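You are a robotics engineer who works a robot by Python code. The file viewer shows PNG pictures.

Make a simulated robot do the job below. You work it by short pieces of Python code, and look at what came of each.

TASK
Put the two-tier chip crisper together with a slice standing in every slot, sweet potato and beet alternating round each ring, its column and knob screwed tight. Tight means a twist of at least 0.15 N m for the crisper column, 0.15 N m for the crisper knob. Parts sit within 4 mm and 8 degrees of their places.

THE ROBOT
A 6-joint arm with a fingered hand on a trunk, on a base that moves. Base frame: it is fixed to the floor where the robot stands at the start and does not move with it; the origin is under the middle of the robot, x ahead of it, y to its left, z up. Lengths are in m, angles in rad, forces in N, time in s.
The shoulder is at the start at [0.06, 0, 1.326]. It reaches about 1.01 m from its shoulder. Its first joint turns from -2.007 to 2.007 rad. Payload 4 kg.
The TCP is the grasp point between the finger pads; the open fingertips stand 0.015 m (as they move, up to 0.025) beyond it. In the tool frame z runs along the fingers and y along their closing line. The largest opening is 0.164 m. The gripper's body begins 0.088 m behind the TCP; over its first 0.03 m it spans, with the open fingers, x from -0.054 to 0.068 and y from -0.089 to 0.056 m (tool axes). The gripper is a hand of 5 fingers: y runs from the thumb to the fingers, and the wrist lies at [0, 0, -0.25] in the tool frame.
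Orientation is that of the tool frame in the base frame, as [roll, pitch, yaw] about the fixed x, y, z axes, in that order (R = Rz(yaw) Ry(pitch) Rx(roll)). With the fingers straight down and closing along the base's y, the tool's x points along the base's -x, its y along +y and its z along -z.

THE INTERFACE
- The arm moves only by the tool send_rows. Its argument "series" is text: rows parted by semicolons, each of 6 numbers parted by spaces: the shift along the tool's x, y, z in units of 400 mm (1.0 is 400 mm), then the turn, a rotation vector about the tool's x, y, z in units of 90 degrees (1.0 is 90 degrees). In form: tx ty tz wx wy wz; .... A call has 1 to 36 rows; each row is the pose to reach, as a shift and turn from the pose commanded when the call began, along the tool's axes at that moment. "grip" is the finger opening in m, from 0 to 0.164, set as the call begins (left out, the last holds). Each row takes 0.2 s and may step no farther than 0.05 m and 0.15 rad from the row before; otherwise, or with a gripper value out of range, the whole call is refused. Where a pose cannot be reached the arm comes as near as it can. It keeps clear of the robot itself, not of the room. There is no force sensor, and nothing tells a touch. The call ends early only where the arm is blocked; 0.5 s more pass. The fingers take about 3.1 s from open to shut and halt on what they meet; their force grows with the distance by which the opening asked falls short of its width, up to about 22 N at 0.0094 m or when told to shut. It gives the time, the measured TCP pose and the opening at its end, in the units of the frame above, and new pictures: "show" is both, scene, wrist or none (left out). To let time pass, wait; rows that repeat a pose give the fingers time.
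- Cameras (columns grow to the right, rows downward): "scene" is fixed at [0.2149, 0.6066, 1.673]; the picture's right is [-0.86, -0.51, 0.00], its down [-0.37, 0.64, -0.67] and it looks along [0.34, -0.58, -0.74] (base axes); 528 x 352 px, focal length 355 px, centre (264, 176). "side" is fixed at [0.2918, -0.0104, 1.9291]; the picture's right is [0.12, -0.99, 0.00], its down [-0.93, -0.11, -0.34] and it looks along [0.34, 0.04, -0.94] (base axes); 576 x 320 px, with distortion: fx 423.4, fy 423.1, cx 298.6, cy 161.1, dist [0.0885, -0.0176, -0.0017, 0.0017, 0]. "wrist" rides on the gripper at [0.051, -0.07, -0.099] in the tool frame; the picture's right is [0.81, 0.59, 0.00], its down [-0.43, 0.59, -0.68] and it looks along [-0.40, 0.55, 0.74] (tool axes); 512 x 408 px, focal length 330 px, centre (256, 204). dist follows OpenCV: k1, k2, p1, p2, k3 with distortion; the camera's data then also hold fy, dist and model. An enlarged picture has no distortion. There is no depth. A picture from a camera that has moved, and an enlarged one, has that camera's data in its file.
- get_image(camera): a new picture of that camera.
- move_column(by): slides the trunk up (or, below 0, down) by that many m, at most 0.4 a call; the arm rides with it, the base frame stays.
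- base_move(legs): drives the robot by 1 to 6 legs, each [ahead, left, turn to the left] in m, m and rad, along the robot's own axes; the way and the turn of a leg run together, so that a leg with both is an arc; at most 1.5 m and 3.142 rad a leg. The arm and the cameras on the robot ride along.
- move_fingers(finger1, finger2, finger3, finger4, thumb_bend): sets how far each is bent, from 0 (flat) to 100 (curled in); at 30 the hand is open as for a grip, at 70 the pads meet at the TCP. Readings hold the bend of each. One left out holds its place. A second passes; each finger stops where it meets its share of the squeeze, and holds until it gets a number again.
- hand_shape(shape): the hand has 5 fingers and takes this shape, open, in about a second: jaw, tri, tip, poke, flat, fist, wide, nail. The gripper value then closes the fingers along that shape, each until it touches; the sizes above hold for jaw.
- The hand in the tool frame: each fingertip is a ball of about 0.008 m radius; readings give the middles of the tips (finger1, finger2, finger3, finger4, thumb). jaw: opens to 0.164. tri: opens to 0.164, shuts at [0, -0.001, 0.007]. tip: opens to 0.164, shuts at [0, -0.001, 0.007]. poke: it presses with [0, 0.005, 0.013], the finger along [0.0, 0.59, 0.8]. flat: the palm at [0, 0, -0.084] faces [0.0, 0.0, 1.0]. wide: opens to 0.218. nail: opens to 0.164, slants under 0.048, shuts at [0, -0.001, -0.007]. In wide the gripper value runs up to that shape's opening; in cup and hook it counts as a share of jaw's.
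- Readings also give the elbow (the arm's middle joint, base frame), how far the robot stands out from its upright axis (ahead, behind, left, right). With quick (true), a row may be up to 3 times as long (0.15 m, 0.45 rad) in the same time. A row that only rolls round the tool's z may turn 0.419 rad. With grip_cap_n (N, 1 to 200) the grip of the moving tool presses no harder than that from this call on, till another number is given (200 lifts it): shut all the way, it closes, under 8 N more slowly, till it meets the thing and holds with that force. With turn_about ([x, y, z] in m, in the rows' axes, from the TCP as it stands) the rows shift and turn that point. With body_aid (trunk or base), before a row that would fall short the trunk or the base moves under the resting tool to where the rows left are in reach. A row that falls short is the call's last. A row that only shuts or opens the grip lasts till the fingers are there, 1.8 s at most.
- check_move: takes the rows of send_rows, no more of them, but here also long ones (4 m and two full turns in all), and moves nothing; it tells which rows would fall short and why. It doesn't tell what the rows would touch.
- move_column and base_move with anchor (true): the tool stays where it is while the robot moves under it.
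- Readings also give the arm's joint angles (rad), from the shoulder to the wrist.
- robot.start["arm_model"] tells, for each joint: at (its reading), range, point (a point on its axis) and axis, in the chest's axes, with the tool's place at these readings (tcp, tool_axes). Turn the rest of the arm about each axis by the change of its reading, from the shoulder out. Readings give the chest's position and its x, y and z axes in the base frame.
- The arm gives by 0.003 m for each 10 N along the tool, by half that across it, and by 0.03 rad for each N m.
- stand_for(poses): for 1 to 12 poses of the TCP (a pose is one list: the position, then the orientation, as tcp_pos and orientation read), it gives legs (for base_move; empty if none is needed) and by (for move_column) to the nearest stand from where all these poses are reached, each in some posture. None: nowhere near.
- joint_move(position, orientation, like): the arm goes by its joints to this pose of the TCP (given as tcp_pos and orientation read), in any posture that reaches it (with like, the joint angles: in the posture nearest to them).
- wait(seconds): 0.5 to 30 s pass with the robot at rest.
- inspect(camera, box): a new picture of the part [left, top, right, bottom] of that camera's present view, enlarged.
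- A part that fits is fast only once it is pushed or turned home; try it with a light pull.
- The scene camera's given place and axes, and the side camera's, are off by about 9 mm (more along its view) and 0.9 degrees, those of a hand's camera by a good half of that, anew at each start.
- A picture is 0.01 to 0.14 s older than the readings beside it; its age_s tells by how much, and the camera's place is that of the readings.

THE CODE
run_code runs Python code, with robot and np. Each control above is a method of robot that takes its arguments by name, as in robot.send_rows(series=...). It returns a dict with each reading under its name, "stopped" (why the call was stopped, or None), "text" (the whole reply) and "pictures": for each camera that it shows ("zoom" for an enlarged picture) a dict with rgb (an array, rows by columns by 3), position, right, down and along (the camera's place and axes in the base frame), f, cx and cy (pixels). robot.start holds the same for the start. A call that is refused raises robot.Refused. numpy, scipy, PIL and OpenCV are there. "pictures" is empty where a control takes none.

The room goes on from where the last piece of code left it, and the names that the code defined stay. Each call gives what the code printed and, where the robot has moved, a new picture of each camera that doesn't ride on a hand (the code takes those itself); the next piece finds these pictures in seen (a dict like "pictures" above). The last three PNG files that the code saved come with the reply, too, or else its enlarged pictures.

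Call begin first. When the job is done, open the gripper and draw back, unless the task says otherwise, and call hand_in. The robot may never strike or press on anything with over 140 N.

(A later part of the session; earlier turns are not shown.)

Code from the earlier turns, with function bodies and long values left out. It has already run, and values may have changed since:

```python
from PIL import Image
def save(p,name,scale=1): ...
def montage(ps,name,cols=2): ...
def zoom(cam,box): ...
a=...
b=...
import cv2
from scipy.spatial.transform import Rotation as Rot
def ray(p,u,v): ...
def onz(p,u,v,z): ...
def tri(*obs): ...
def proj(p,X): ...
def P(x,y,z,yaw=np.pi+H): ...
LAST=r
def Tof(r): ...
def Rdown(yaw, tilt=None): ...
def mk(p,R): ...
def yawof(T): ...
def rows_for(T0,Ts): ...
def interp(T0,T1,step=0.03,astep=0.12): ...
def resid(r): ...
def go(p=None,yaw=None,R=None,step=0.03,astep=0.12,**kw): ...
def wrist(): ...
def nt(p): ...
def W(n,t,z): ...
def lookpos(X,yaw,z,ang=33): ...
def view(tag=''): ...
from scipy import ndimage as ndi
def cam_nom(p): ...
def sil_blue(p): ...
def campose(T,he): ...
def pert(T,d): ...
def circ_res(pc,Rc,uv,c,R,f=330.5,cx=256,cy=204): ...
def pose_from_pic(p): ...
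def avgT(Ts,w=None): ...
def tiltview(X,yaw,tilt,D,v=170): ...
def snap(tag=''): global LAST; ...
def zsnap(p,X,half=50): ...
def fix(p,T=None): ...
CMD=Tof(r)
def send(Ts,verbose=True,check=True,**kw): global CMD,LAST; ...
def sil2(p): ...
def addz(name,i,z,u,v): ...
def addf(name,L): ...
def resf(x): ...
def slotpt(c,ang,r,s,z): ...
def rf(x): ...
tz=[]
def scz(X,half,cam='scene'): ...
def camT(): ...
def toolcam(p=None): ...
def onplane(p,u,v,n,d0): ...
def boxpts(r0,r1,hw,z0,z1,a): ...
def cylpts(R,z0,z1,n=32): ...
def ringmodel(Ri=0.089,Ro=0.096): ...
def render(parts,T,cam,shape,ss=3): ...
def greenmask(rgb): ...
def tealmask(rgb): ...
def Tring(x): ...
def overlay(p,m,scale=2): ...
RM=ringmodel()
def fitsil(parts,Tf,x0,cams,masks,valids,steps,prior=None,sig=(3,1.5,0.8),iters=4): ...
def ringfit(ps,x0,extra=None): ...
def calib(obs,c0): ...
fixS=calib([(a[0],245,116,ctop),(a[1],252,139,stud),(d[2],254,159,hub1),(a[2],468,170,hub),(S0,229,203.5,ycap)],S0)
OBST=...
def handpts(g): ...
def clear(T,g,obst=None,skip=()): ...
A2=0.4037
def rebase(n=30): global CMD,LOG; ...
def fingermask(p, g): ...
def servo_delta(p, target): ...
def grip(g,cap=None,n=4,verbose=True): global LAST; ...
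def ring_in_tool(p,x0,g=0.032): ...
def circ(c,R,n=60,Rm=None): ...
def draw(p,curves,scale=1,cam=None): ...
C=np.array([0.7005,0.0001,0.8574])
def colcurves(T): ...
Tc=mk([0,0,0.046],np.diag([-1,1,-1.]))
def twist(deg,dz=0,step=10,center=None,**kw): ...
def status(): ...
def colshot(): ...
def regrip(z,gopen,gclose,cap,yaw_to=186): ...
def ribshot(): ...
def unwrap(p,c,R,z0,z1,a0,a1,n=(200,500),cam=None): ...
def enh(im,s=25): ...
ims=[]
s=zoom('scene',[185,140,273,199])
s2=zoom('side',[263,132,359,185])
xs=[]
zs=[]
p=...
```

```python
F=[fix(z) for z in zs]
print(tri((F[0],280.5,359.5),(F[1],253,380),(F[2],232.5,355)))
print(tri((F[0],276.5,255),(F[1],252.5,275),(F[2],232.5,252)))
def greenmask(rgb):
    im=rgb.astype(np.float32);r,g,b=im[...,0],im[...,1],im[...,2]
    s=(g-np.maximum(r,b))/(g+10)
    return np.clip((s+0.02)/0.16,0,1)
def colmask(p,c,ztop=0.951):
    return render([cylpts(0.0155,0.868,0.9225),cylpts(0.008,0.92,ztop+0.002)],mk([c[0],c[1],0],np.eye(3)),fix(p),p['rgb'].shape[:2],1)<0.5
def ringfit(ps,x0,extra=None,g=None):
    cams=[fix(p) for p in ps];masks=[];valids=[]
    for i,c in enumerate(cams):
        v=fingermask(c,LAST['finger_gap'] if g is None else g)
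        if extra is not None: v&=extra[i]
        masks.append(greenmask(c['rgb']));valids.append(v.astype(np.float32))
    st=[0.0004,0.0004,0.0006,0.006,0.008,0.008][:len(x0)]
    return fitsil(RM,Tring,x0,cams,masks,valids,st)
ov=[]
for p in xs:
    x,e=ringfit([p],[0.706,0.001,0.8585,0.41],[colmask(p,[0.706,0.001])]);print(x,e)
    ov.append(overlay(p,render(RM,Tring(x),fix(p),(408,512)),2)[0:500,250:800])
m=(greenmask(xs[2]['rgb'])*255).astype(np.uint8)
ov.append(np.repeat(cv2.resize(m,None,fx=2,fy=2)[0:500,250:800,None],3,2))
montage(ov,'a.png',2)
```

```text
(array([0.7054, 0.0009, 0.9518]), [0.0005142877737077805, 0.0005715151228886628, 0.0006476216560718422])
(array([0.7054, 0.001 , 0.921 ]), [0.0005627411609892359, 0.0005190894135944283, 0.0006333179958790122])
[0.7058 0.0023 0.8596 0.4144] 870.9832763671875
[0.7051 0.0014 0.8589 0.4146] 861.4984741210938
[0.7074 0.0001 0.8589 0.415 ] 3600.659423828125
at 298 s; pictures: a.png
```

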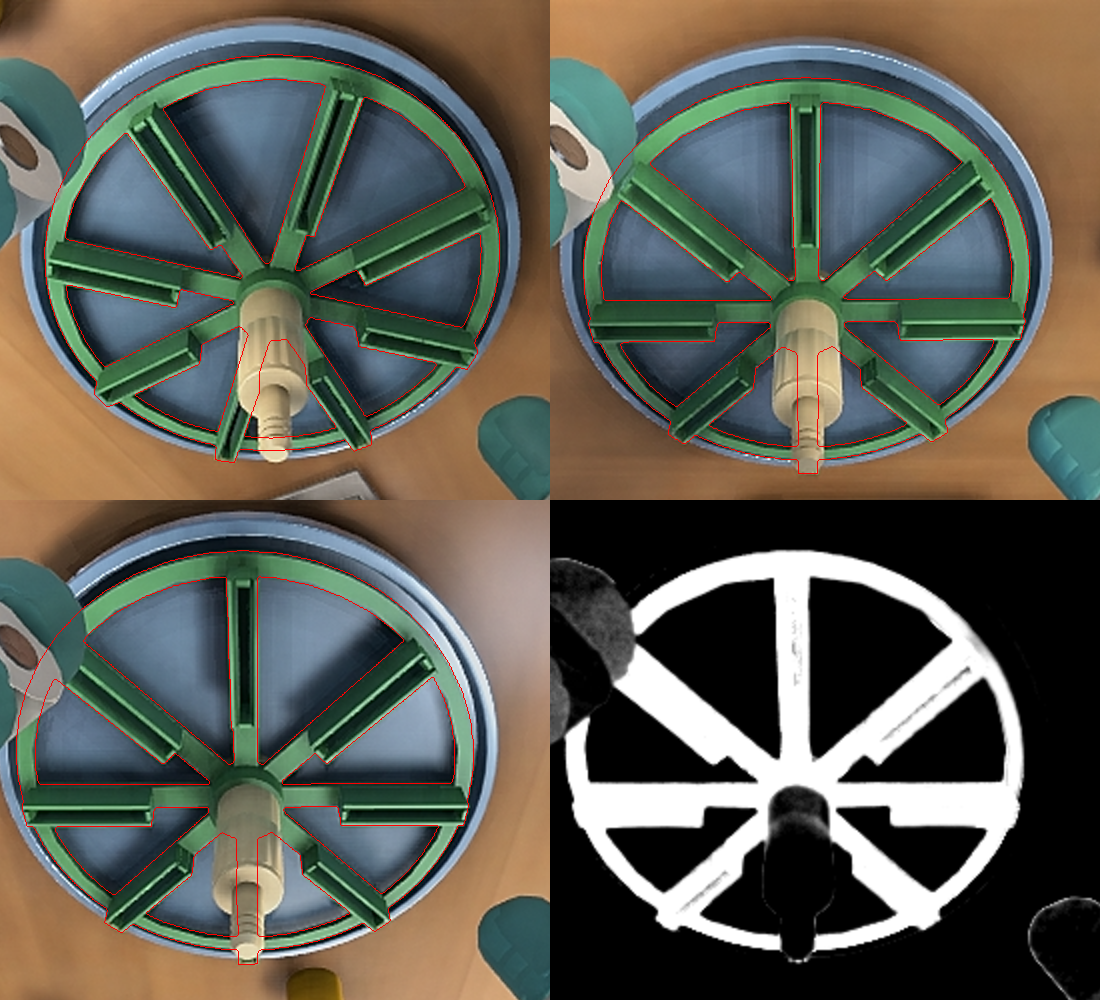

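```python
CX=np.array([0.7055,0.0010]);RZ=0.8588;AL=0.4147
go(np.r_[CX,1.0],np.radians(100),verbose=False)
robot.hand_shape(shape='jaw');grip(0.046,n=12)
go(np.r_[CX,0.96],verbose=False);go(np.r_[CX,0.916],step=0.008)
def jawmask(p,g):
    c=toolcam(p);m=np.zeros(p['rgb'].shape[:2],np.uint8)
    for ang in (54,126,270,-18,198):
        d=np.array([np.cos(np.radians(ang)),np.sin(np.radians(ang)),0]);r=g/2+0.008
        K=[d*r+[0,0,0.007],d*(r+0.013)+[0,0,-0.010],d*(r+0.034)+[0,0,-0.04],d*0.047+[0,0,-0.09]]
        for i in range(3):
            for s in np.linspace(0,1,8):
                X=K[i]*(1-s)+K[i+1]*s;dz=(X-c['position'])@c['along']
                if dz<0.012: continue
                u,v=proj(c,X)[0];cv2.circle(m,(int(u),int(v)),int(c['f']*0.014/dz*1.08),1,-1)
    return m==0
def ringyaw_cmd(p):
    # ring pose as seen if the hand were exactly at the commanded pose
    q=dict(p);q['T']=p['CMD'];c=fix(q);v=(jawmask(p,0.024)&jawmask(p,0.046)&colmask(q,CX)).astype(np.float32)
    return fitsil(RM,Tring,[*CX,RZ,AL],[c],[greenmask(p['rgb'])],[v],[0.0004,0.0004,0.0006,0.005])
p0=status();print(ringyaw_cmd(p0));s0=colshot();rb0=zoom('wrist',[215,95,300,163])
grip(0.010,18,n=8);print(LAST['fingertips'])
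p1=status();print(ringyaw_cmd(p1))
montage([p0,p1,s0,colshot()],'a.png',2)
```

```text
gap 0.0457 [[0.018, 0.0244, 0.0058], [-0.0182, 0.0249, 0.0073], [-0.0001, -0.0306, 0.0071]]
at [0.7057 0.0024 0.9156] yaw 100.0 res mm [ 0.2  1.4 -0.4] mrad [-3.4 -1.6  1.1] gap 0.0457 q [-0.026, 0.922, 0.0, 1.74, -0.007, 0.478, -1.299]
cmd z 0.9160 yaw 100 meas [0.7067 0.0026 0.916 ] rot [-3.  -1.8  2. ] 0.0457 q7 -1.299
(array([ 0.7051, -0.0003,  0.859 ,  0.412 ]), 706.63623046875)
gap 0.0187 [[0.0107, 0.0153, 0.0073], [-0.0095, 0.0142, 0.0075], [0.0001, -0.0188, 0.0067]]
[[0.0176, -0.0064, 0.0075], [0.0107, 0.0153, 0.0073], [-0.0095, 0.0142, 0.0075], [-0.0159, -0.0046, 0.0059], [0.0001, -0.0188, 0.0067]]
cmd z 0.9160 yaw 100 meas [0.7069 0.0018 0.9166] rot [-4.3 -0.4  3.5] 0.0188 q7 -1.299
(array([0.7053, 0.0002, 0.8592, 0.411 ]), 749.4049072265625)
at 313 s; pictures: scene, side, a.png
```

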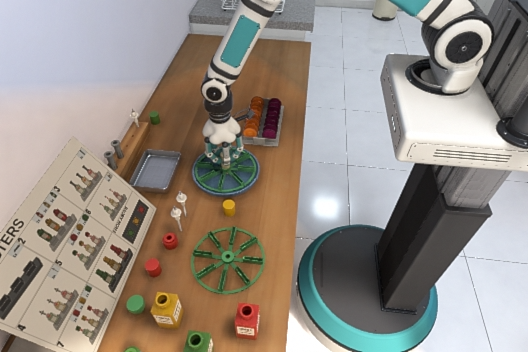

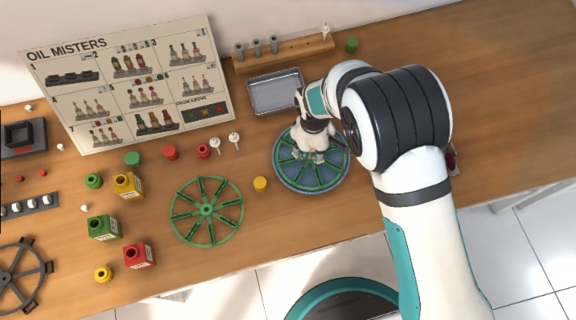

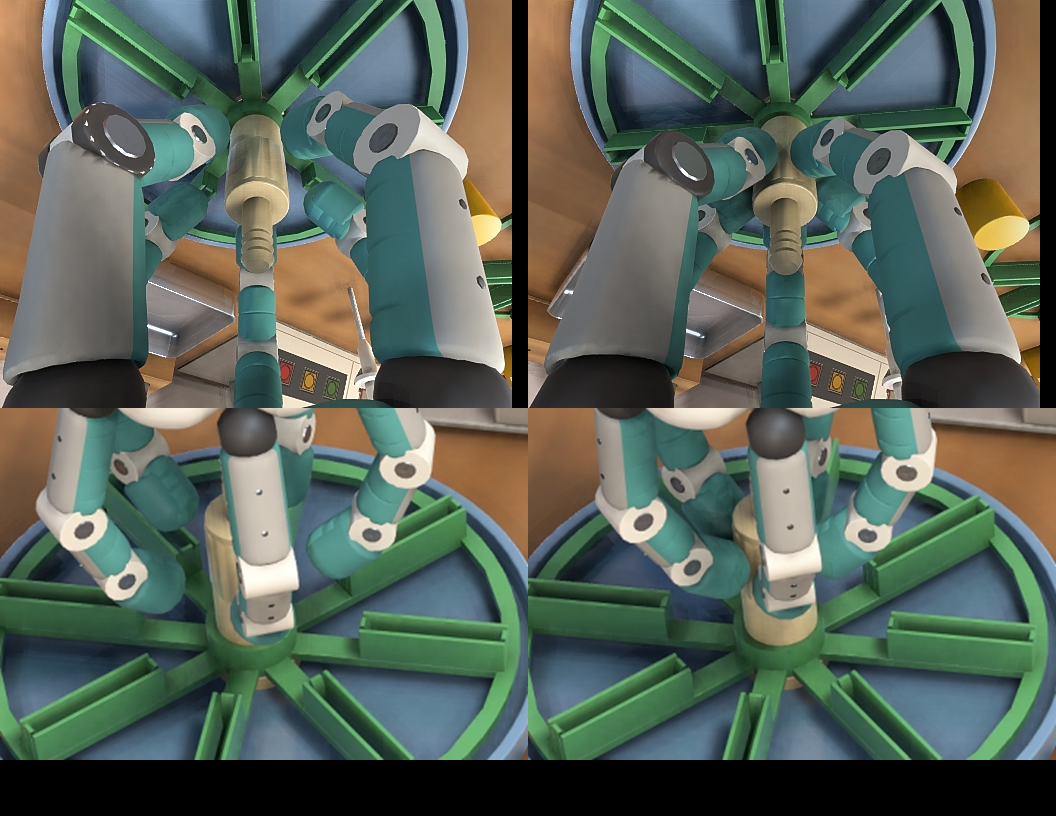

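```python
def ring_scene(x0,z=RZ):
    s=zoom('scene',[183,140,271,199]);c=fixS(s);im=s['rgb']
    v=~ndi.binary_dilation(ndi.binary_opening(tealmask(im),iterations=2),iterations=5)
    P=np.array([[x,y,z_,r] for x,y,z_,r in handpts(0.03)]);
    m=np.zeros(im.shape[:2],np.uint8);u,v_=proj(c,np.r_[CX,0.93])[0];cv2.circle(m,(int(u),int(v_)),100,1,-1)
    v&=m==0
    return fitsil(RM,lambda x:Tring([x[0],x[1],z,x[2]]),x0,[c],[greenmask(im)],[v.astype(np.float32)],[0.0004,0.0004,0.005])[0]
go(CMD[:3,3]+[0,0,-0.003],step=0.001,verbose=False)
rb=[]
for k in range(5):
    if k: twist(-5,step=2.5,verbose=False)
    p=status();print('   ',ringyaw_cmd(p)[0],ring_scene([*CX,AL]));rb.append(enh(zoom('wrist',[225,112,290,164])['rgb']))
montage(rb,'a.png',3)
```

```text
cmd z 0.9130 yaw 100 meas [0.7062 0.0018 0.9153] rot [-5.8 -2.8  5.1] 0.0197 q7 -1.299
    [0.7053 0.0004 0.8569 0.4102] [0.7063 0.0024 0.4098]
cmd z 0.9130 yaw 95 meas [0.7065 0.0018 0.9152] rot [-0.8 -3.8 10.3] 0.0197 q7 -1.223
    [0.7051 0.0002 0.8571 0.4036] [0.7063 0.0024 0.4096]
cmd z 0.9130 yaw 90 meas [0.7069 0.0014 0.9149] rot [-0.9 -4.9 15. ] 0.0197 q7 -1.141
    [0.7047 0.     0.8572 0.3968] [0.7063 0.0023 0.4064]
cmd z 0.9130 yaw 85 meas [0.7072 0.0015 0.915 ] rot [-0.1 -5.7 13. ] 0.0196 q7 -1.054
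    [0.7046 0.0004 0.8572 0.3953] [0.7063 0.0023 0.4061]
cmd z 0.9130 yaw 80 meas [0.7064 0.0009 0.9149] rot [ 2.6 -2.3 16.6] 0.0197 q7 -0.979
    [0.705  0.0003 0.8572 0.3905] [0.7063 0.0024 0.4041]
at 320 s; pictures: scene, side, a.png
```

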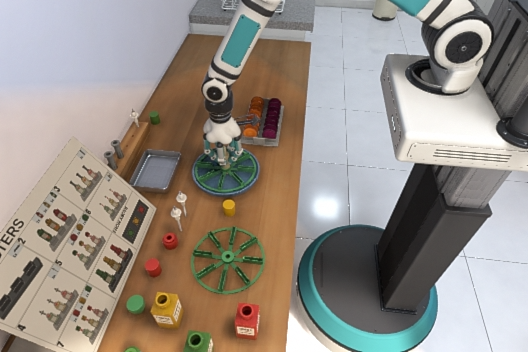

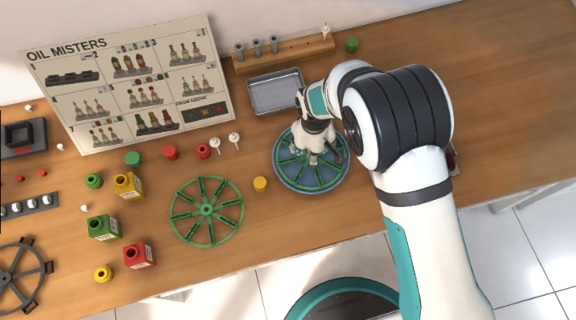

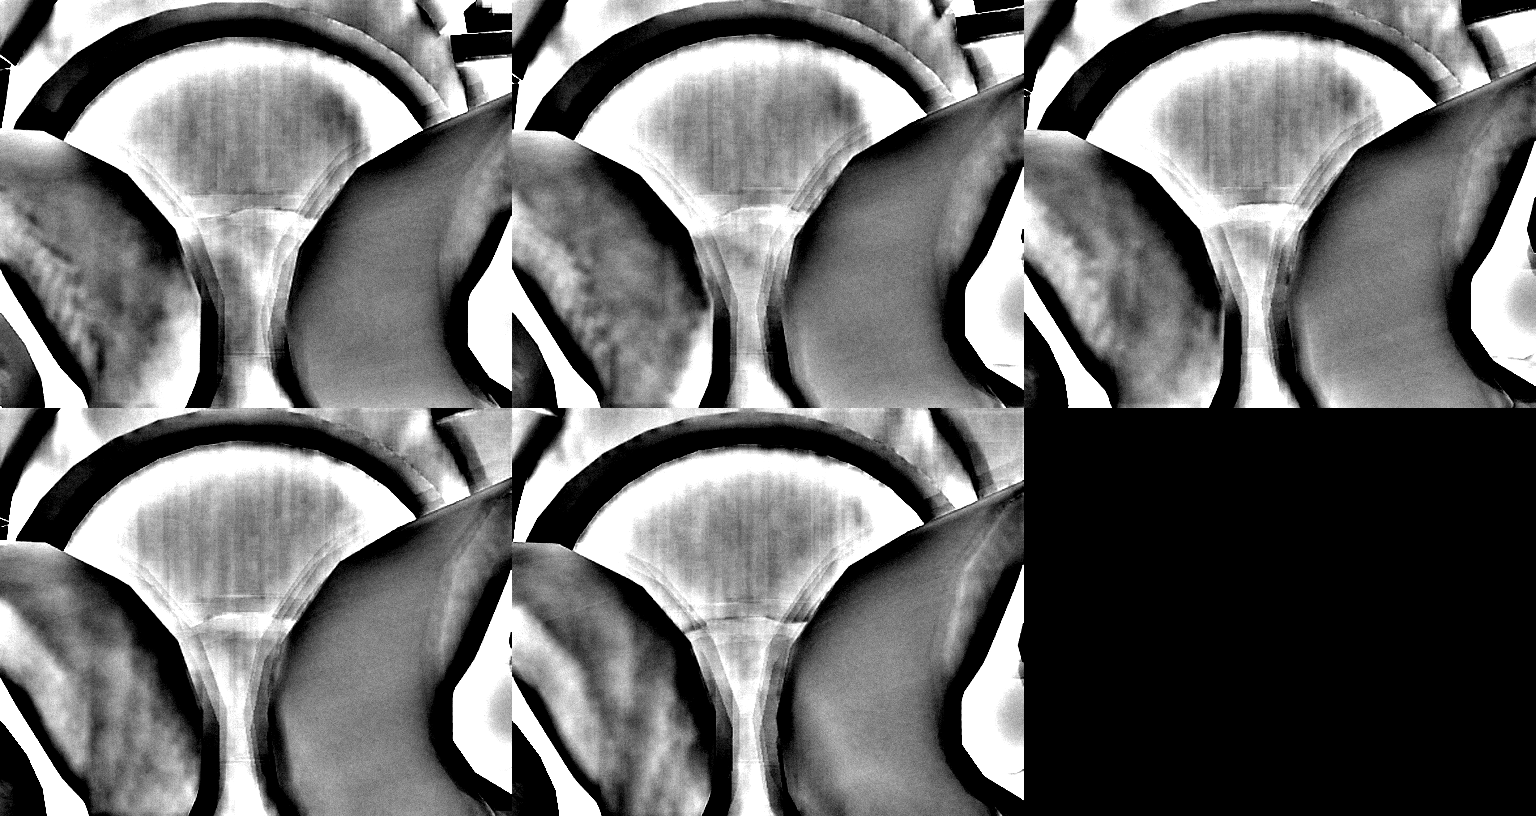

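```python
grip(0.046,n=6);p=status();print('   ',ringyaw_cmd(p)[0]);rb=[enh(zoom('wrist',[225,112,290,164])['rgb'])]
go(CMD[:3,3]+[0,0,0.085],step=0.01,verbose=False)
go([0.72,-0.12,1.02],np.radians(113),verbose=False)
r=robot.hand_shape(shape='tri');print(r['fingertips'])
r=robot.move_fingers(finger1=0,finger4=0,finger2=67,finger3=67,thumb_bend=67);r=robot.wait(seconds=2);print(r['fingertips'],r['finger_gap'],r['bend'],r['shape'])
w1=wrist()
r=robot.move_fingers(finger2=72,finger3=72,thumb_bend=72);r=robot.wait(seconds=1);print(r['fingertips'],r['finger_gap'],r['bend'])
w2=wrist()
r=robot.send_rows(series='0 0 0 0 0 0',grip=0.0,grip_cap_n=6);r=robot.wait(seconds=2);print(r['fingertips'],r['finger_gap'],r['bend'],r['shape'])
w3=wrist()
montage([w1,w2,w3]+rb,'a.png',2)
```

```text
gap 0.0458 [[0.0184, 0.0252, 0.0068], [-0.0178, 0.0247, 0.0072], [0.0002, -0.0307, 0.0058]]
cmd z 0.9130 yaw 80 meas [0.7062 0.0021 0.9141] rot [ 2.5 -0.6  0.9] 0.0458 q7 -0.967
    [0.7061 0.     0.8582 0.4105]
[[0.1094, -0.0362, -0.0076], [0.0513, 0.0702, 0.0065], [-0.0525, 0.0717, 0.0069], [-0.1072, -0.0351, -0.007], [0.0005, -0.0873, 0.0063]]
[[0.1126, -0.0363, -0.0098], [0.0096, 0.0124, 0.007], [-0.0088, 0.0116, 0.0067], [-0.112, -0.0367, -0.0104], [0.0011, -0.0153, 0.0073]] 0.1 [0.0, 67.0, 67.0, 0.0, 67.0] fingers
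[[0.1126, -0.0363, -0.0098], [0.0071, 0.0057, 0.0059], [-0.0057, 0.0056, 0.0059], [-0.112, -0.0367, -0.0104], [-0.0003, -0.006, 0.0048]] 0.1021 [0.0, 70.0, 70.0, 0.0, 71.0]
[[0.095, -0.0306, 0.0033], [0.0065, 0.006, 0.0099], [-0.007, 0.0056, 0.0085], [-0.0894, -0.0295, 0.0046], [-0.0006, -0.0042, 0.0061]] 0.0 [20.0, 68.0, 68.0, 27.0, 70.0] tri
at 336 s; pictures: scene, side, a.png
```

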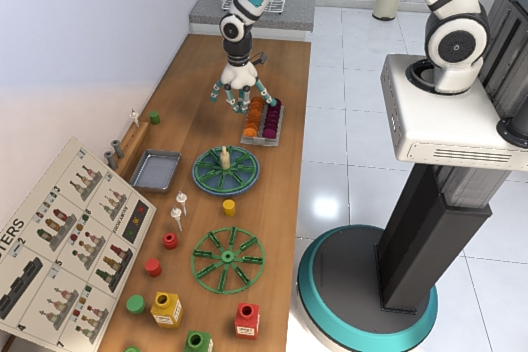

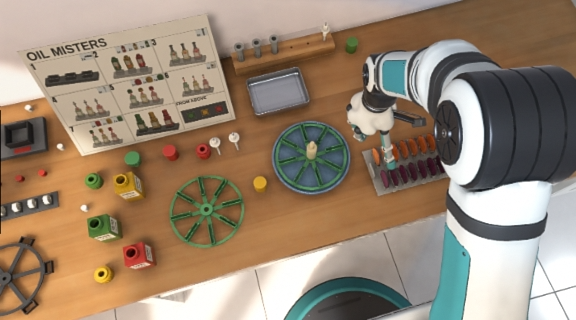

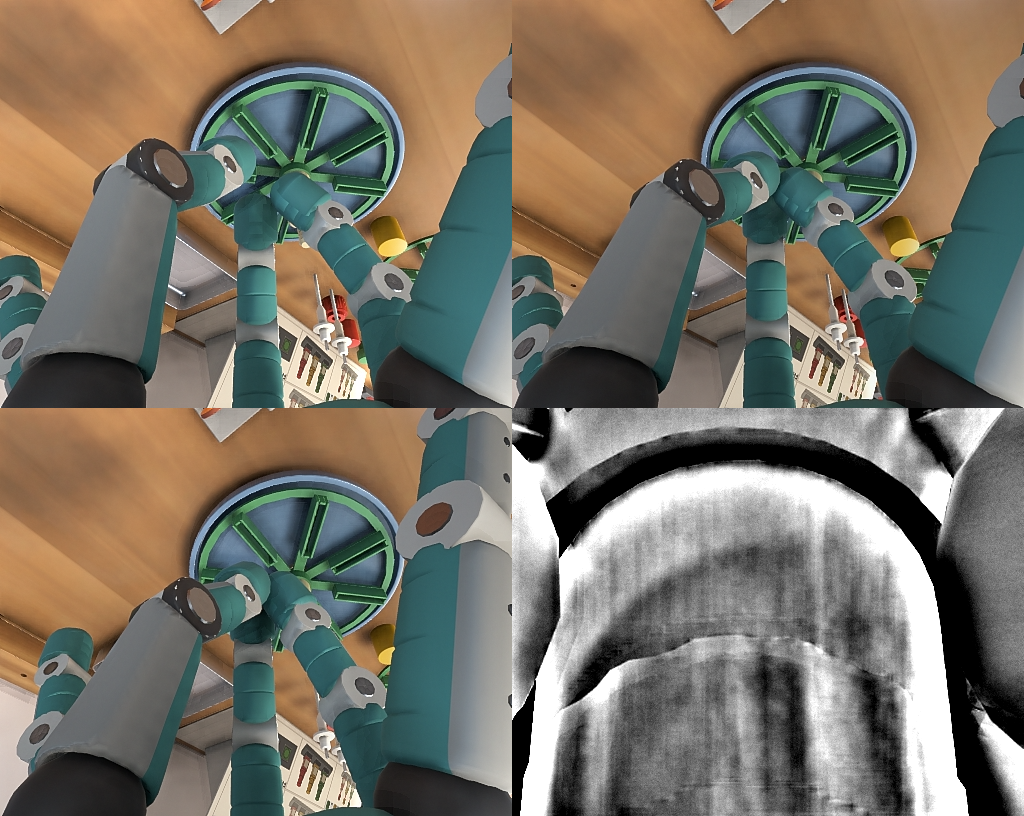

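```python
robot.send_rows(series='0 0 0 0 0 0',grip=0.14);robot.wait(seconds=3)
AT=0.402;NV=np.array([np.cos(AT),np.sin(AT),0]);TV=np.array([-np.sin(AT),np.cos(AT),0])
TR=np.array([0.720,-0.268,0.87])
tv2=[]
for yd,dt,z,an in [(59,0.052,0.965,33),(59,-0.052,0.965,33),(149,-0.07,0.96,45),(-31,0.07,0.97,45)]:
    y=np.radians(yd)
    if yd==-31: go(CMD[:3,3]+[0,0,0.03],np.radians(59),verbose=False)
    T=mk(lookpos(TR+dt*TV,y,z,an),Rdown(y));print(clear(T,0.14,dict(OBST,col=(0.7055,0.001,0.014,0.952))))
    go(T[:3,3],y,verbose=False);p=snap('tray');tv2+=[p,zsnap(p,TR+dt*TV,125)]
montage(tv2[1::2],'a.png',2);montage(tv2[0::2],'b.png',2)
```

```text
('col', 0.1203)
('col', 0.2016)
('gcap', 0.3018)
('col', 0.0233)
at 357 s; pictures: scene, side, a.png, b.png
```

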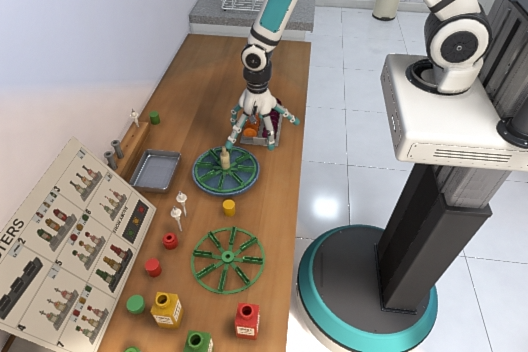

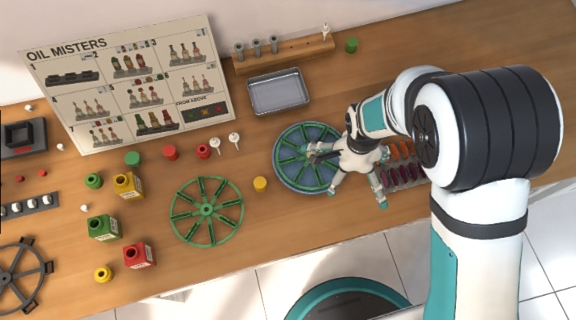

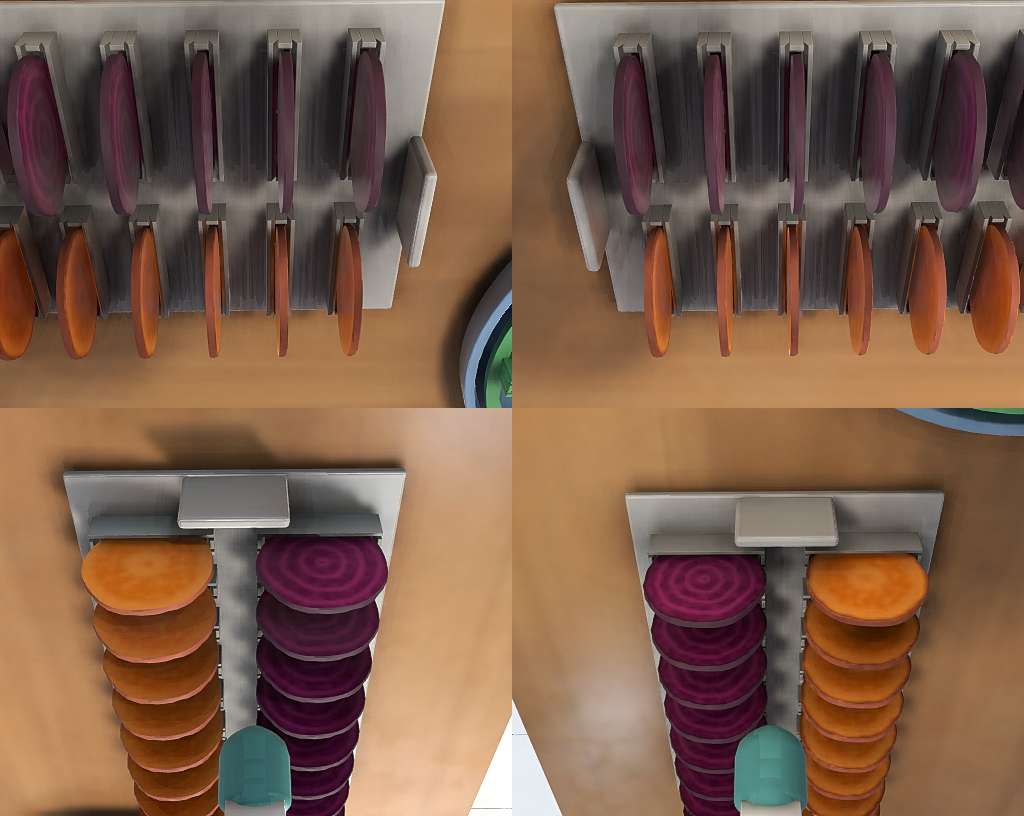

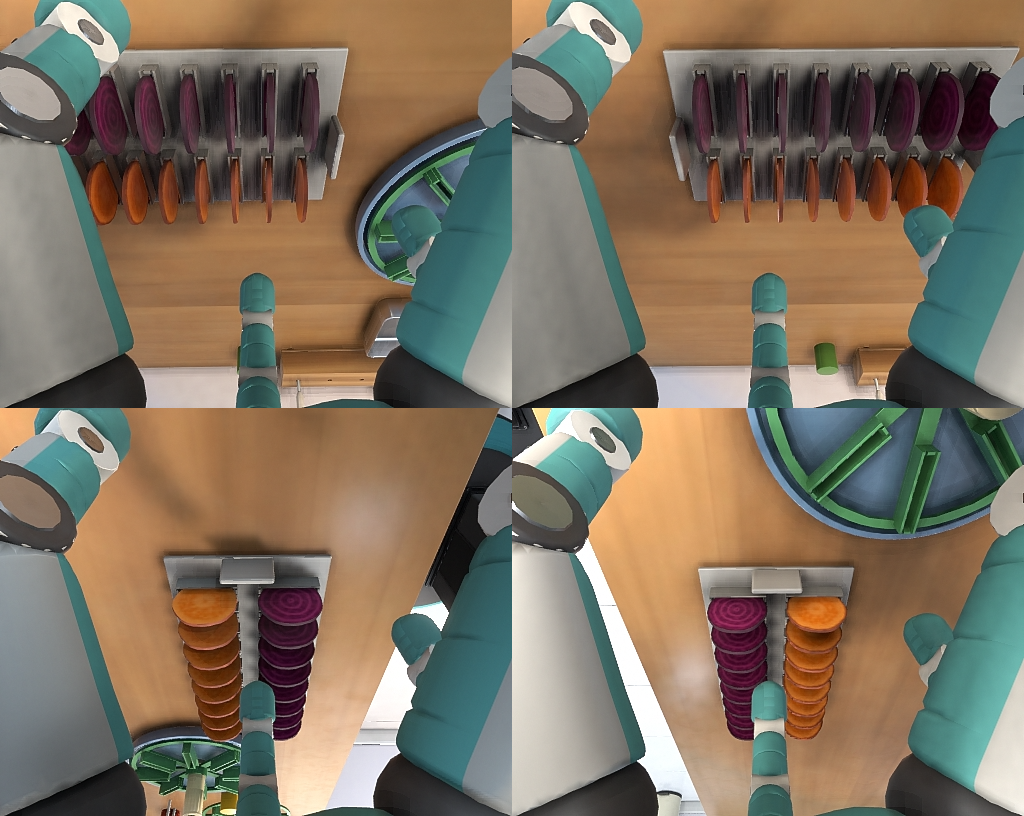

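```python
def orangemask(rgb):
    im=rgb.astype(np.float32);r,g,b=im[...,0],im[...,1],im[...,2]
    s1=((r-g)/(r+8)-0.37)/0.06;s2=((r-b)/(r+8)-0.68)/0.06
    return np.clip(np.maximum(s1,s2),0,1)*np.clip((g-b)/(r+8)/0.04,0,1)
def beetmask(rgb):
    im=rgb.astype(np.float32);r,g,b=im[...,0],im[...,1],im[...,2]
    return np.clip(((b-g)/(r+15)-0.0)/0.08,0,1)*np.clip(((r-g)/(r+15)-0.10)/0.08,0,1)
def discpts(R,th,n=40):
    a=np.linspace(0,2*np.pi,n,endpoint=False);return np.array([[R*np.cos(t),w,R*np.sin(t)] for t in a for w in (-th/2,th/2)])
def Rslice(ang,lean): return Rot.from_euler('z',ang).as_matrix()@Rot.from_euler('x',lean).as_matrix()
ims=[]
for p in tv2[1::2]:
    m=np.stack([orangemask(p['rgb']),0*orangemask(p['rgb']),beetmask(p['rgb'])],2);ims.append((m*255).astype(np.uint8))
montage(ims,'b.png',2)
cams=[fix(p) for p in tv2[1::2]]+[fix(z) for z in tz]
print('orange first centre',tri((cams[3],869-512,579-408),(cams[0],350,275)))
print('beet first centre',tri((cams[3],705-512,580-408),(cams[0],366,120)))
print('orange last centre',tri((cams[2],150,563-408),(cams[1],659-512,276)))
print('beet last centre',tri((cams[2],322,563-408),(cams[1],634-512,121)))
```

```text
orange first centre (array([ 0.7218, -0.1724,  0.8659]), [0.002981968152958333, 0.0029819681529584217])
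beet first centre (array([ 0.6606, -0.199 ,  0.8668]), [0.001623452946684593, 0.0016234529466848588])
orange last centre (array([ 0.7931, -0.3393,  0.8645]), [0.0023732401597956593, 0.002373240159795766])
beet last centre (array([ 0.7318, -0.3655,  0.866 ]), [0.0022420083144474405, 0.002242008314447294])
at 357 s; pictures: b.png
```

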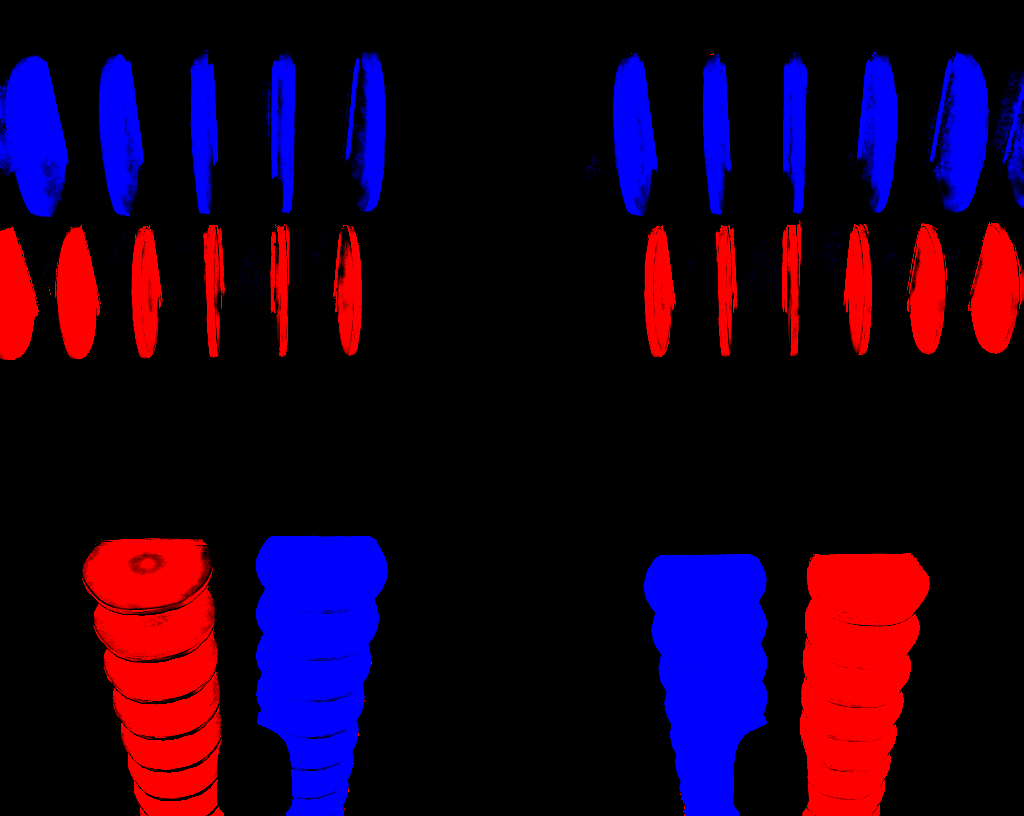

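```python
def slicepos(x,row,i):
    n=np.array([np.cos(x[2]),np.sin(x[2]),0]);t=np.array([-n[1],n[0],0]);return np.array([x[0],x[1],x[5]])-row*x[4]*n-i*x[3]*t
def trayparts(x,zcut=0.860):
    P=[]
    for row in (0,1):
        for i in range(8):
            X=discpts(x[6],x[7])@Rslice(x[2],0).T+slicepos(x,row,i);X[:,2]=np.maximum(X[:,2],zcut);P.append(X)
    return P
def slotparts(x):
    return [boxpts(-0.027,0.027,0.006,0.842,0.861,x[2])+slicepos(x,row,i)*[1,1,0] for row in (0,1) for i in range(8)]
def genfit(f,x0,steps,iters=8):
    x=np.array(x0,float);steps=np.array(steps,float)
    for it in range(iters):
        r0=f(x);J=np.stack([(f(x+np.eye(len(x))[i]*steps[i])-f(x-np.eye(len(x))[i]*steps[i]))/2 for i in range(len(x))],1)
        dx=-np.linalg.solve(J.T@J+1e-3*np.eye(len(x)),J.T@r0);x+=dx*steps
        if np.abs(dx).max()<0.05: break
    return x
xt=np.array([0.7218,-0.1724,0.402,0.026,0.0665,0.868,0.024,0.0034]);I4=np.eye(4)
ms=[np.maximum(orangemask(c['rgb']),beetmask(c['rgb'])) for c in cams]
for sg in (3,1.2):
    va=[]
    for c in cams:
        sl=render(slotparts(xt),I4,c,(408,512),1)>0.5;up=render(trayparts(xt,0.864),I4,c,(408,512),1)>0.5
        va.append((~(sl&~ndi.binary_dilation(up,iterations=1))&~ndi.binary_dilation(tealmask(c['rgb']),iterations=3)).astype(np.float32))
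    f=lambda x: np.concatenate([cv2.GaussianBlur((render(trayparts(x),I4,c,(408,512),2)-m)*v,(0,0),sg).ravel() for c,m,v in zip(cams,ms,va)])
    xt=genfit(f,xt,[3e-4,3e-4,2e-3,1e-4,3e-4,3e-4,3e-4,3e-4]);print(xt)
def dcurves(c,R_,Rm,th=0.0034):
    a=np.linspace(0,2*np.pi,60);return [np.c_[R_*np.cos(a),0*a+w,R_*np.sin(a)]@Rm.T+c for w in (-th/2,th/2)]
ims=[overlay(c,render(trayparts(xt),I4,c,(408,512)),1.5) for c in cams[:4]]
montage(ims,'a.png',2)
```

```text
[ 0.7226 -0.1718  0.4034  0.0261  0.0663  0.8707  0.0241  0.0025]
[ 0.7226 -0.172   0.4038  0.026   0.0662  0.8708  0.0242  0.0025]
at 357 s; pictures: a.png
```

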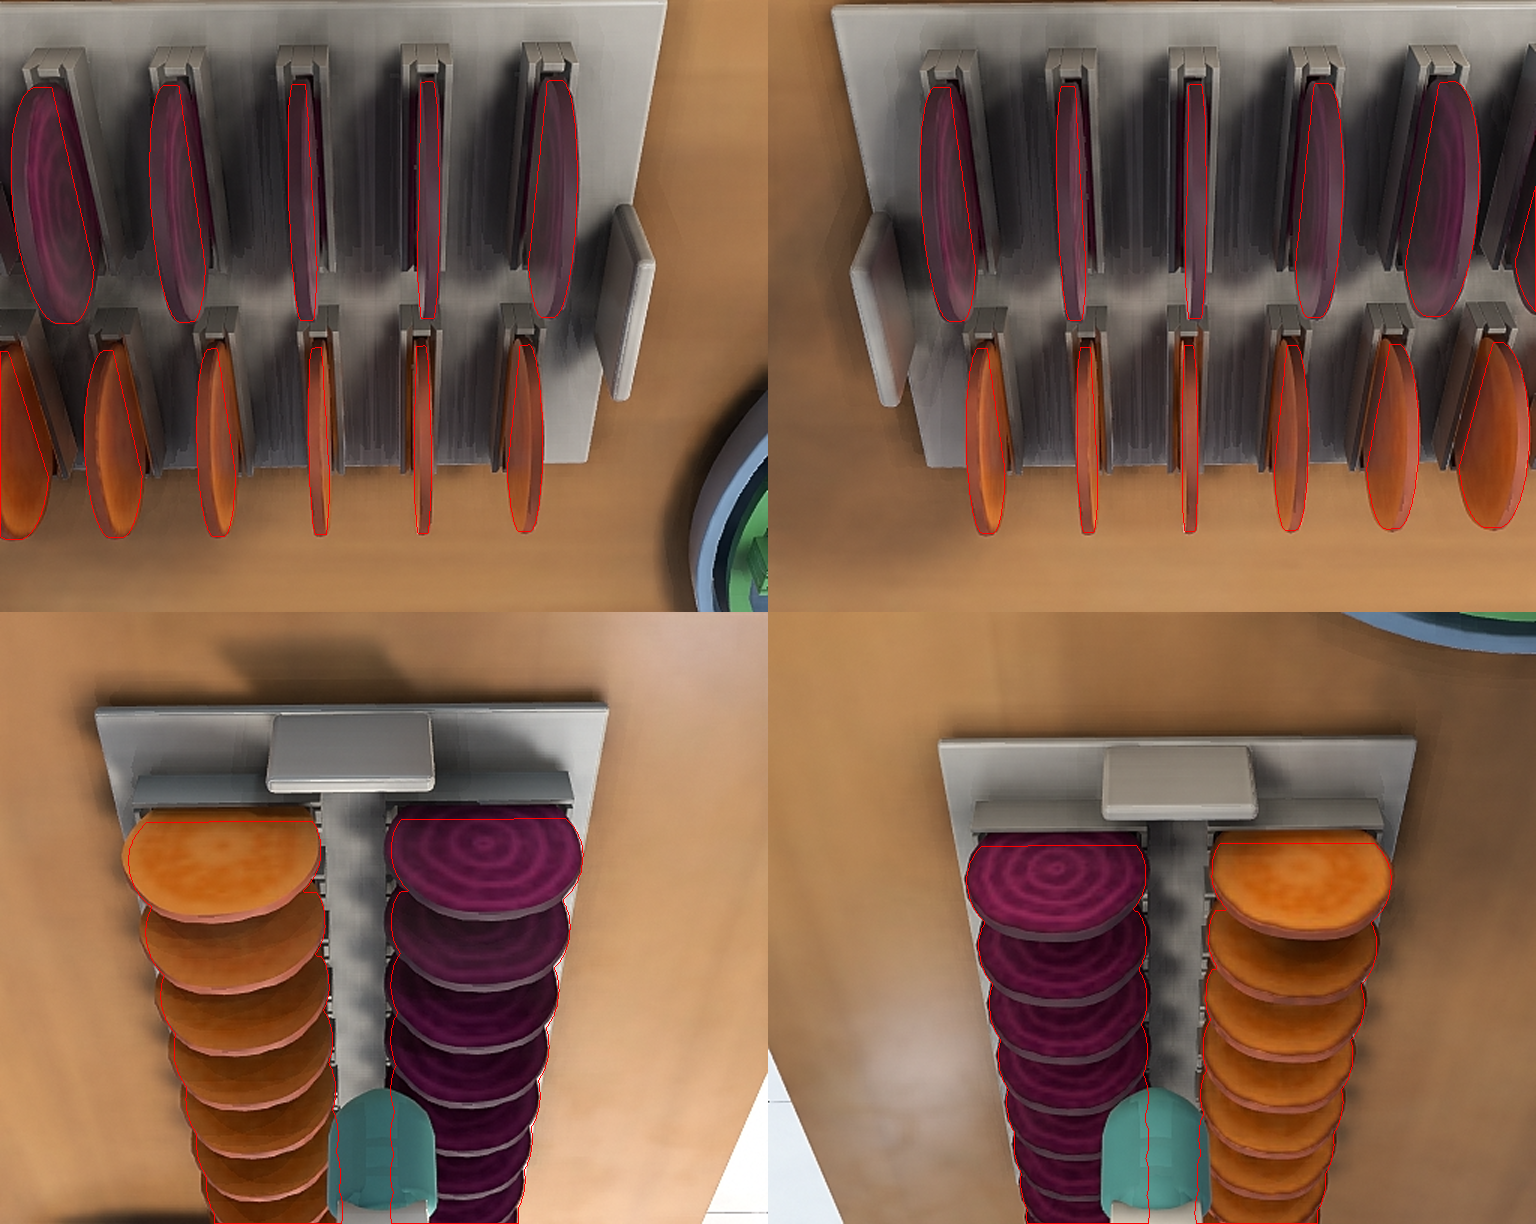

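```python
RS=0.0243;THK=0.003
OBST['col']=(0.7057,0.001,0.014,0.952)
_send=send
GAPM=0.14
def send(Ts,skip=(),margin=0.006,**kw):
    for T in Ts:
        k,c=clear(T,GAPM,skip=skip)
        if c<margin: raise RuntimeError('clearance %s %.4f at %s'%(k,c,T[:3,3]))
    return _send(Ts,**kw)
def fingers(f,t,wait=0.5,verbose=True):
    global LAST
    robot.move_fingers(finger1=0,finger4=0,finger2=f,finger3=f,thumb_bend=t);LAST=robot.wait(seconds=wait)
    if verbose: print('tips',[LAST['fingertips'][i] for i in (1,2,4)],LAST['bend'])
    return LAST
go(CMD[:3,3]+[0,0,0.04],verbose=False)
SP=slicepos(xt,0,7);YT=xt[2]+np.pi/2
go([SP[0],SP[1],1.0],np.radians(45),verbose=False)
fingers(67.5,65,2.5);GAPM=0.014
go([SP[0],SP[1],0.95],YT,verbose=False)
go([SP[0],SP[1],0.915],step=0.008)
p=snap();z1=zsnap(p,SP+[0,0,0.015],110)
cv=dcurves(SP,RS,Rslice(xt[2],0),THK)+dcurves(slicepos(xt,0,6),RS,Rslice(xt[2],0),THK)
Image.fromarray(draw(z1,cv,2)).save('a.png');print(np.linalg.inv(p['T'])@np.r_[SP,1])
montage([scz(SP+[0,0,0.03],44),scz(SP+[0,0,0.03],48,'side')],'b.png',2)
```

```text
tips [[0.0273, 0.0368, 0.0122], [-0.0259, 0.0355, 0.0121], [-0.0007, -0.0195, 0.0069]] [0.0, 51.0, 51.0, 0.0, 65.0]
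at [ 0.7939 -0.341   0.9155] yaw 113.1 res mm [-0.3 -1.5  0.5] mrad [-1.   3.9  1.8] gap 0.1029 q [0.618, 1.009, 0.0, 1.546, -0.003, 0.588, -2.176]
[0.0001 0.0008 0.0443 1.    ]
at 370 s; pictures: scene, side, a.png, b.png
```

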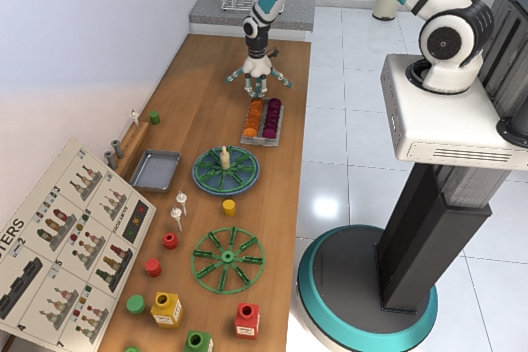

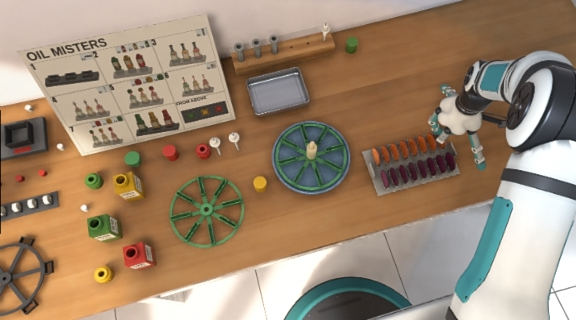

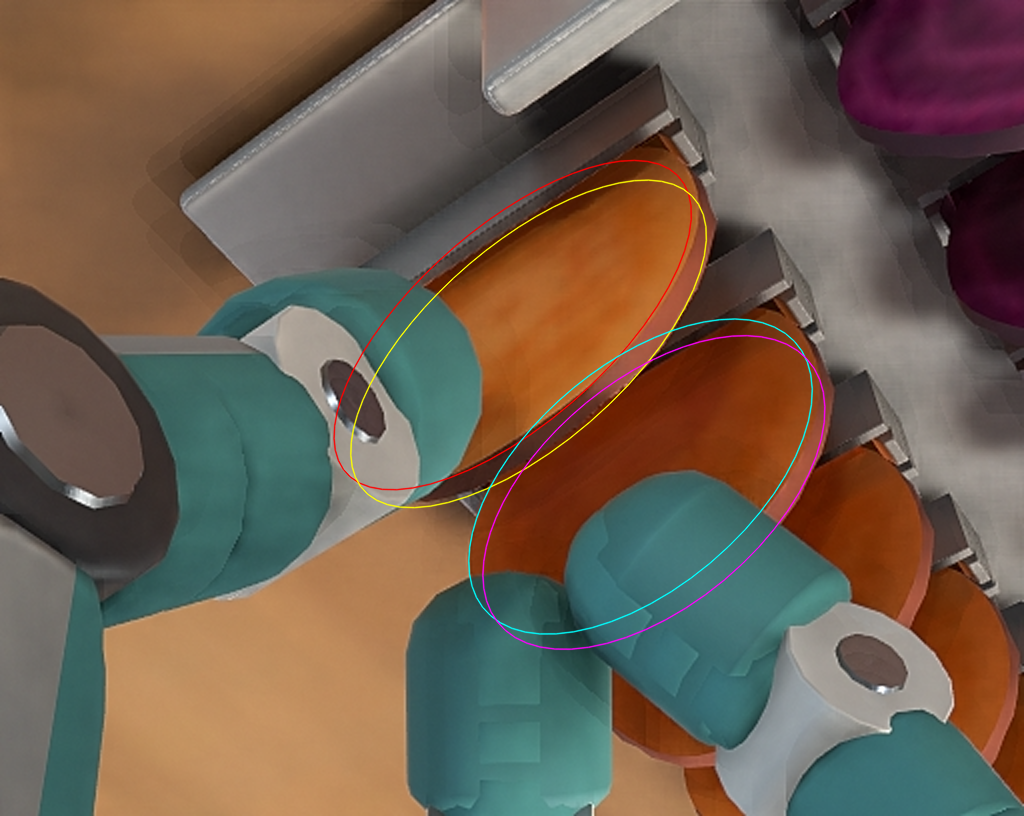

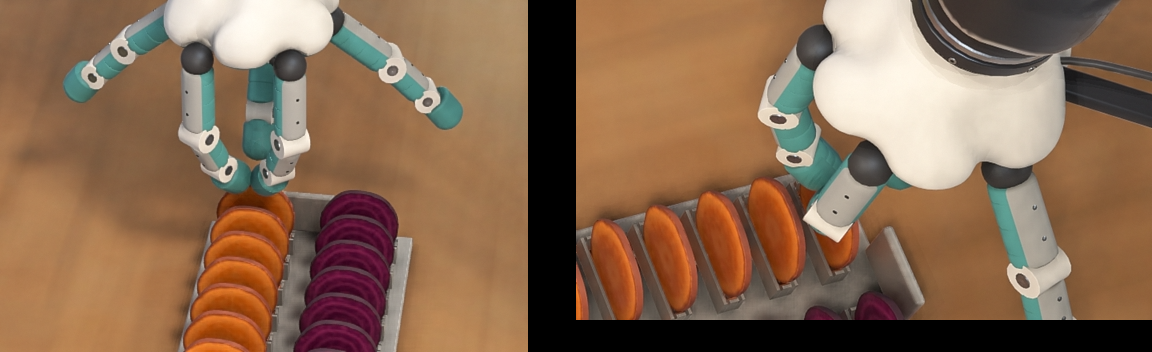

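```python
print(LAST['fingertips'],LAST['bend'])
d_=CMD[:3,:3]@np.array([0.0008,0.0003,0])
go([CMD[0,3]+d_[0],CMD[1,3]+d_[1],0.8945],step=0.004)
p=snap();z1=zsnap(p,SP+[0,0,0.012],110);print(LAST['fingertips'],np.linalg.inv(p['T'])@np.r_[SP,1])
Image.fromarray(draw(z1,cv,2)).save('a.png')
montage([scz(SP+[0,0,0.02],30),scz(SP+[0,0,0.02],48,'side')],'b.png',2)
```

```text
[[0.1145, -0.0374, -0.0129], [0.0073, 0.0109, 0.0063], [-0.008, 0.0112, 0.0055], [-0.1152, -0.0369, -0.0127], [0.0003, -0.0178, 0.0065]] [0.0, 67.0, 67.0, 0.0, 65.0]
at [ 0.7936 -0.3395  0.896 ] yaw 113.1 res mm [0.3 0.1 1.5] mrad [-1.   3.9  1.8] gap 0.1029 q [0.618, 1.051, 0.0, 1.529, -0.003, 0.564, -2.175]
[[0.1145, -0.0374, -0.0129], [0.0073, 0.0109, 0.0063], [-0.008, 0.0112, 0.0055], [-0.1152, -0.0369, -0.0127], [0.0003, -0.0178, 0.0065]] [ 0.0002 -0.0007  0.0248  1.    ]
at 372 s; pictures: scene, side, a.png, b.png
```

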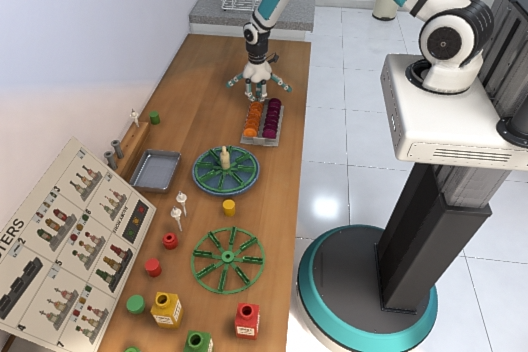

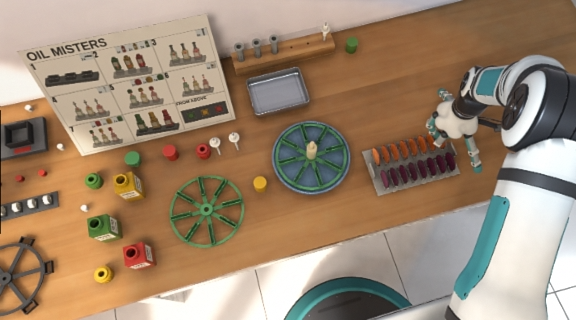

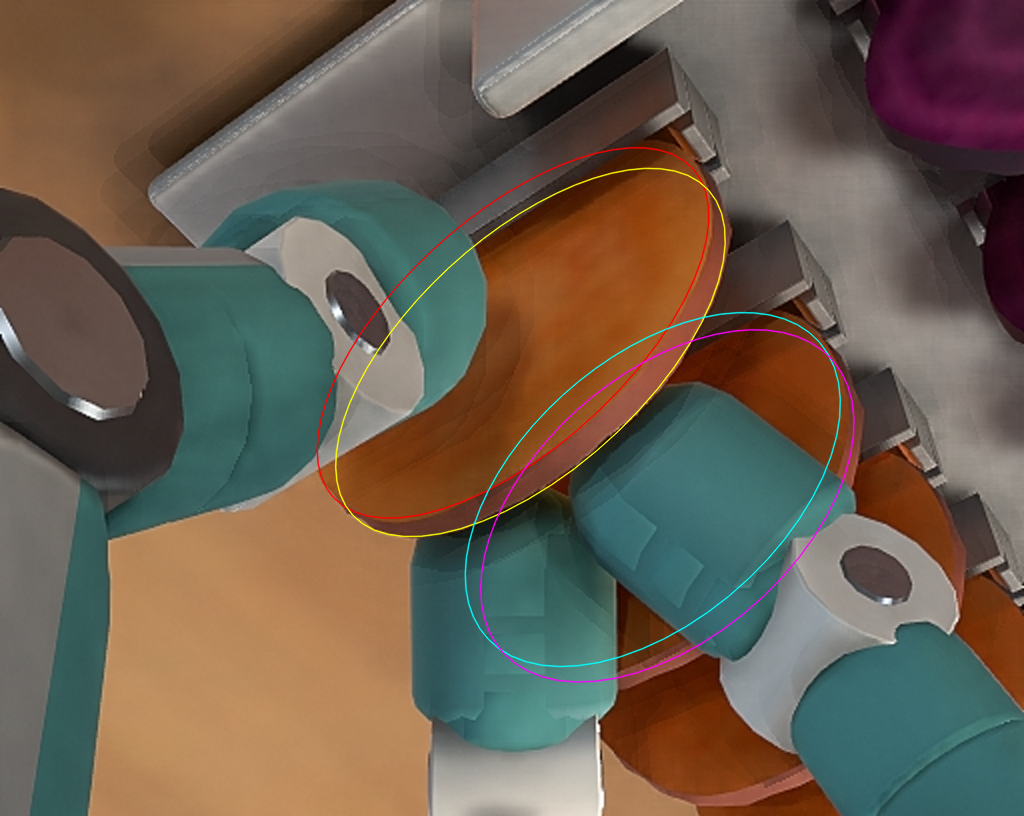

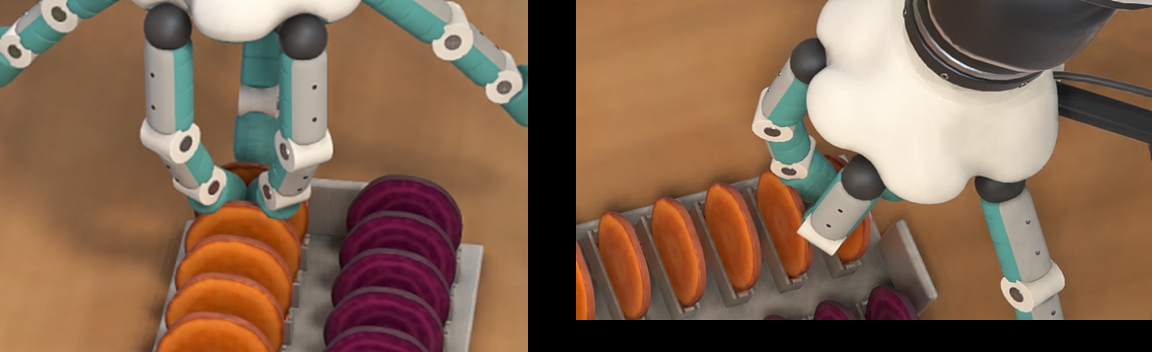

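```python
go(CMD[:3,3]+[0,0,-0.0015],step=0.002,verbose=False)
fingers(67.5,68,0.5)
fingers(70,71,1.0)
pa=snap();za=zsnap(pa,SP+[0,0,0.012],110)
go(CMD[:3,3]+[0,0,0.018],step=0.003,verbose=False)
pb=snap();zb=zoom('wrist',[150,60,370,235]);print(LAST['fingertips'])
go(CMD[:3,3]+[0,0,0.05],step=0.01,verbose=False)
pc=snap();zc=zoom('wrist',[150,60,370,235]);print(LAST['fingertips'])
Tc0=dcurves(np.array([0,-0.0005,0.0233]),RS,np.eye(3),THK)
montage([draw(za,cv),draw(zb,Tc0,1,toolcam(zb)),draw(zc,Tc0,1,toolcam(zc)),scz(CMD[:3,3]+[0,0,-0.03],44)],'a.png',2)
```

```text
tips [[0.0073, 0.0109, 0.0063], [-0.008, 0.0112, 0.0055], [-0.0005, -0.0122, 0.007]] [0.0, 67.0, 67.0, 0.0, 68.0]
tips [[0.0069, 0.0095, 0.0079], [-0.0069, 0.0085, 0.0079], [0.0002, -0.0076, 0.0062]] [0.0, 67.0, 67.0, 0.0, 70.0]
[[0.1145, -0.0374, -0.0129], [0.0069, 0.0095, 0.0079], [-0.0072, 0.0087, 0.009], [-0.1152, -0.0369, -0.0127], [0.0003, -0.0069, 0.0067]]
[[0.1145, -0.0374, -0.0129], [0.0069, 0.0095, 0.0079], [-0.0072, 0.0087, 0.009], [-0.1152, -0.0369, -0.0127], [0.0003, -0.0069, 0.0067]]
at 381 s; pictures: scene, side, a.png
```

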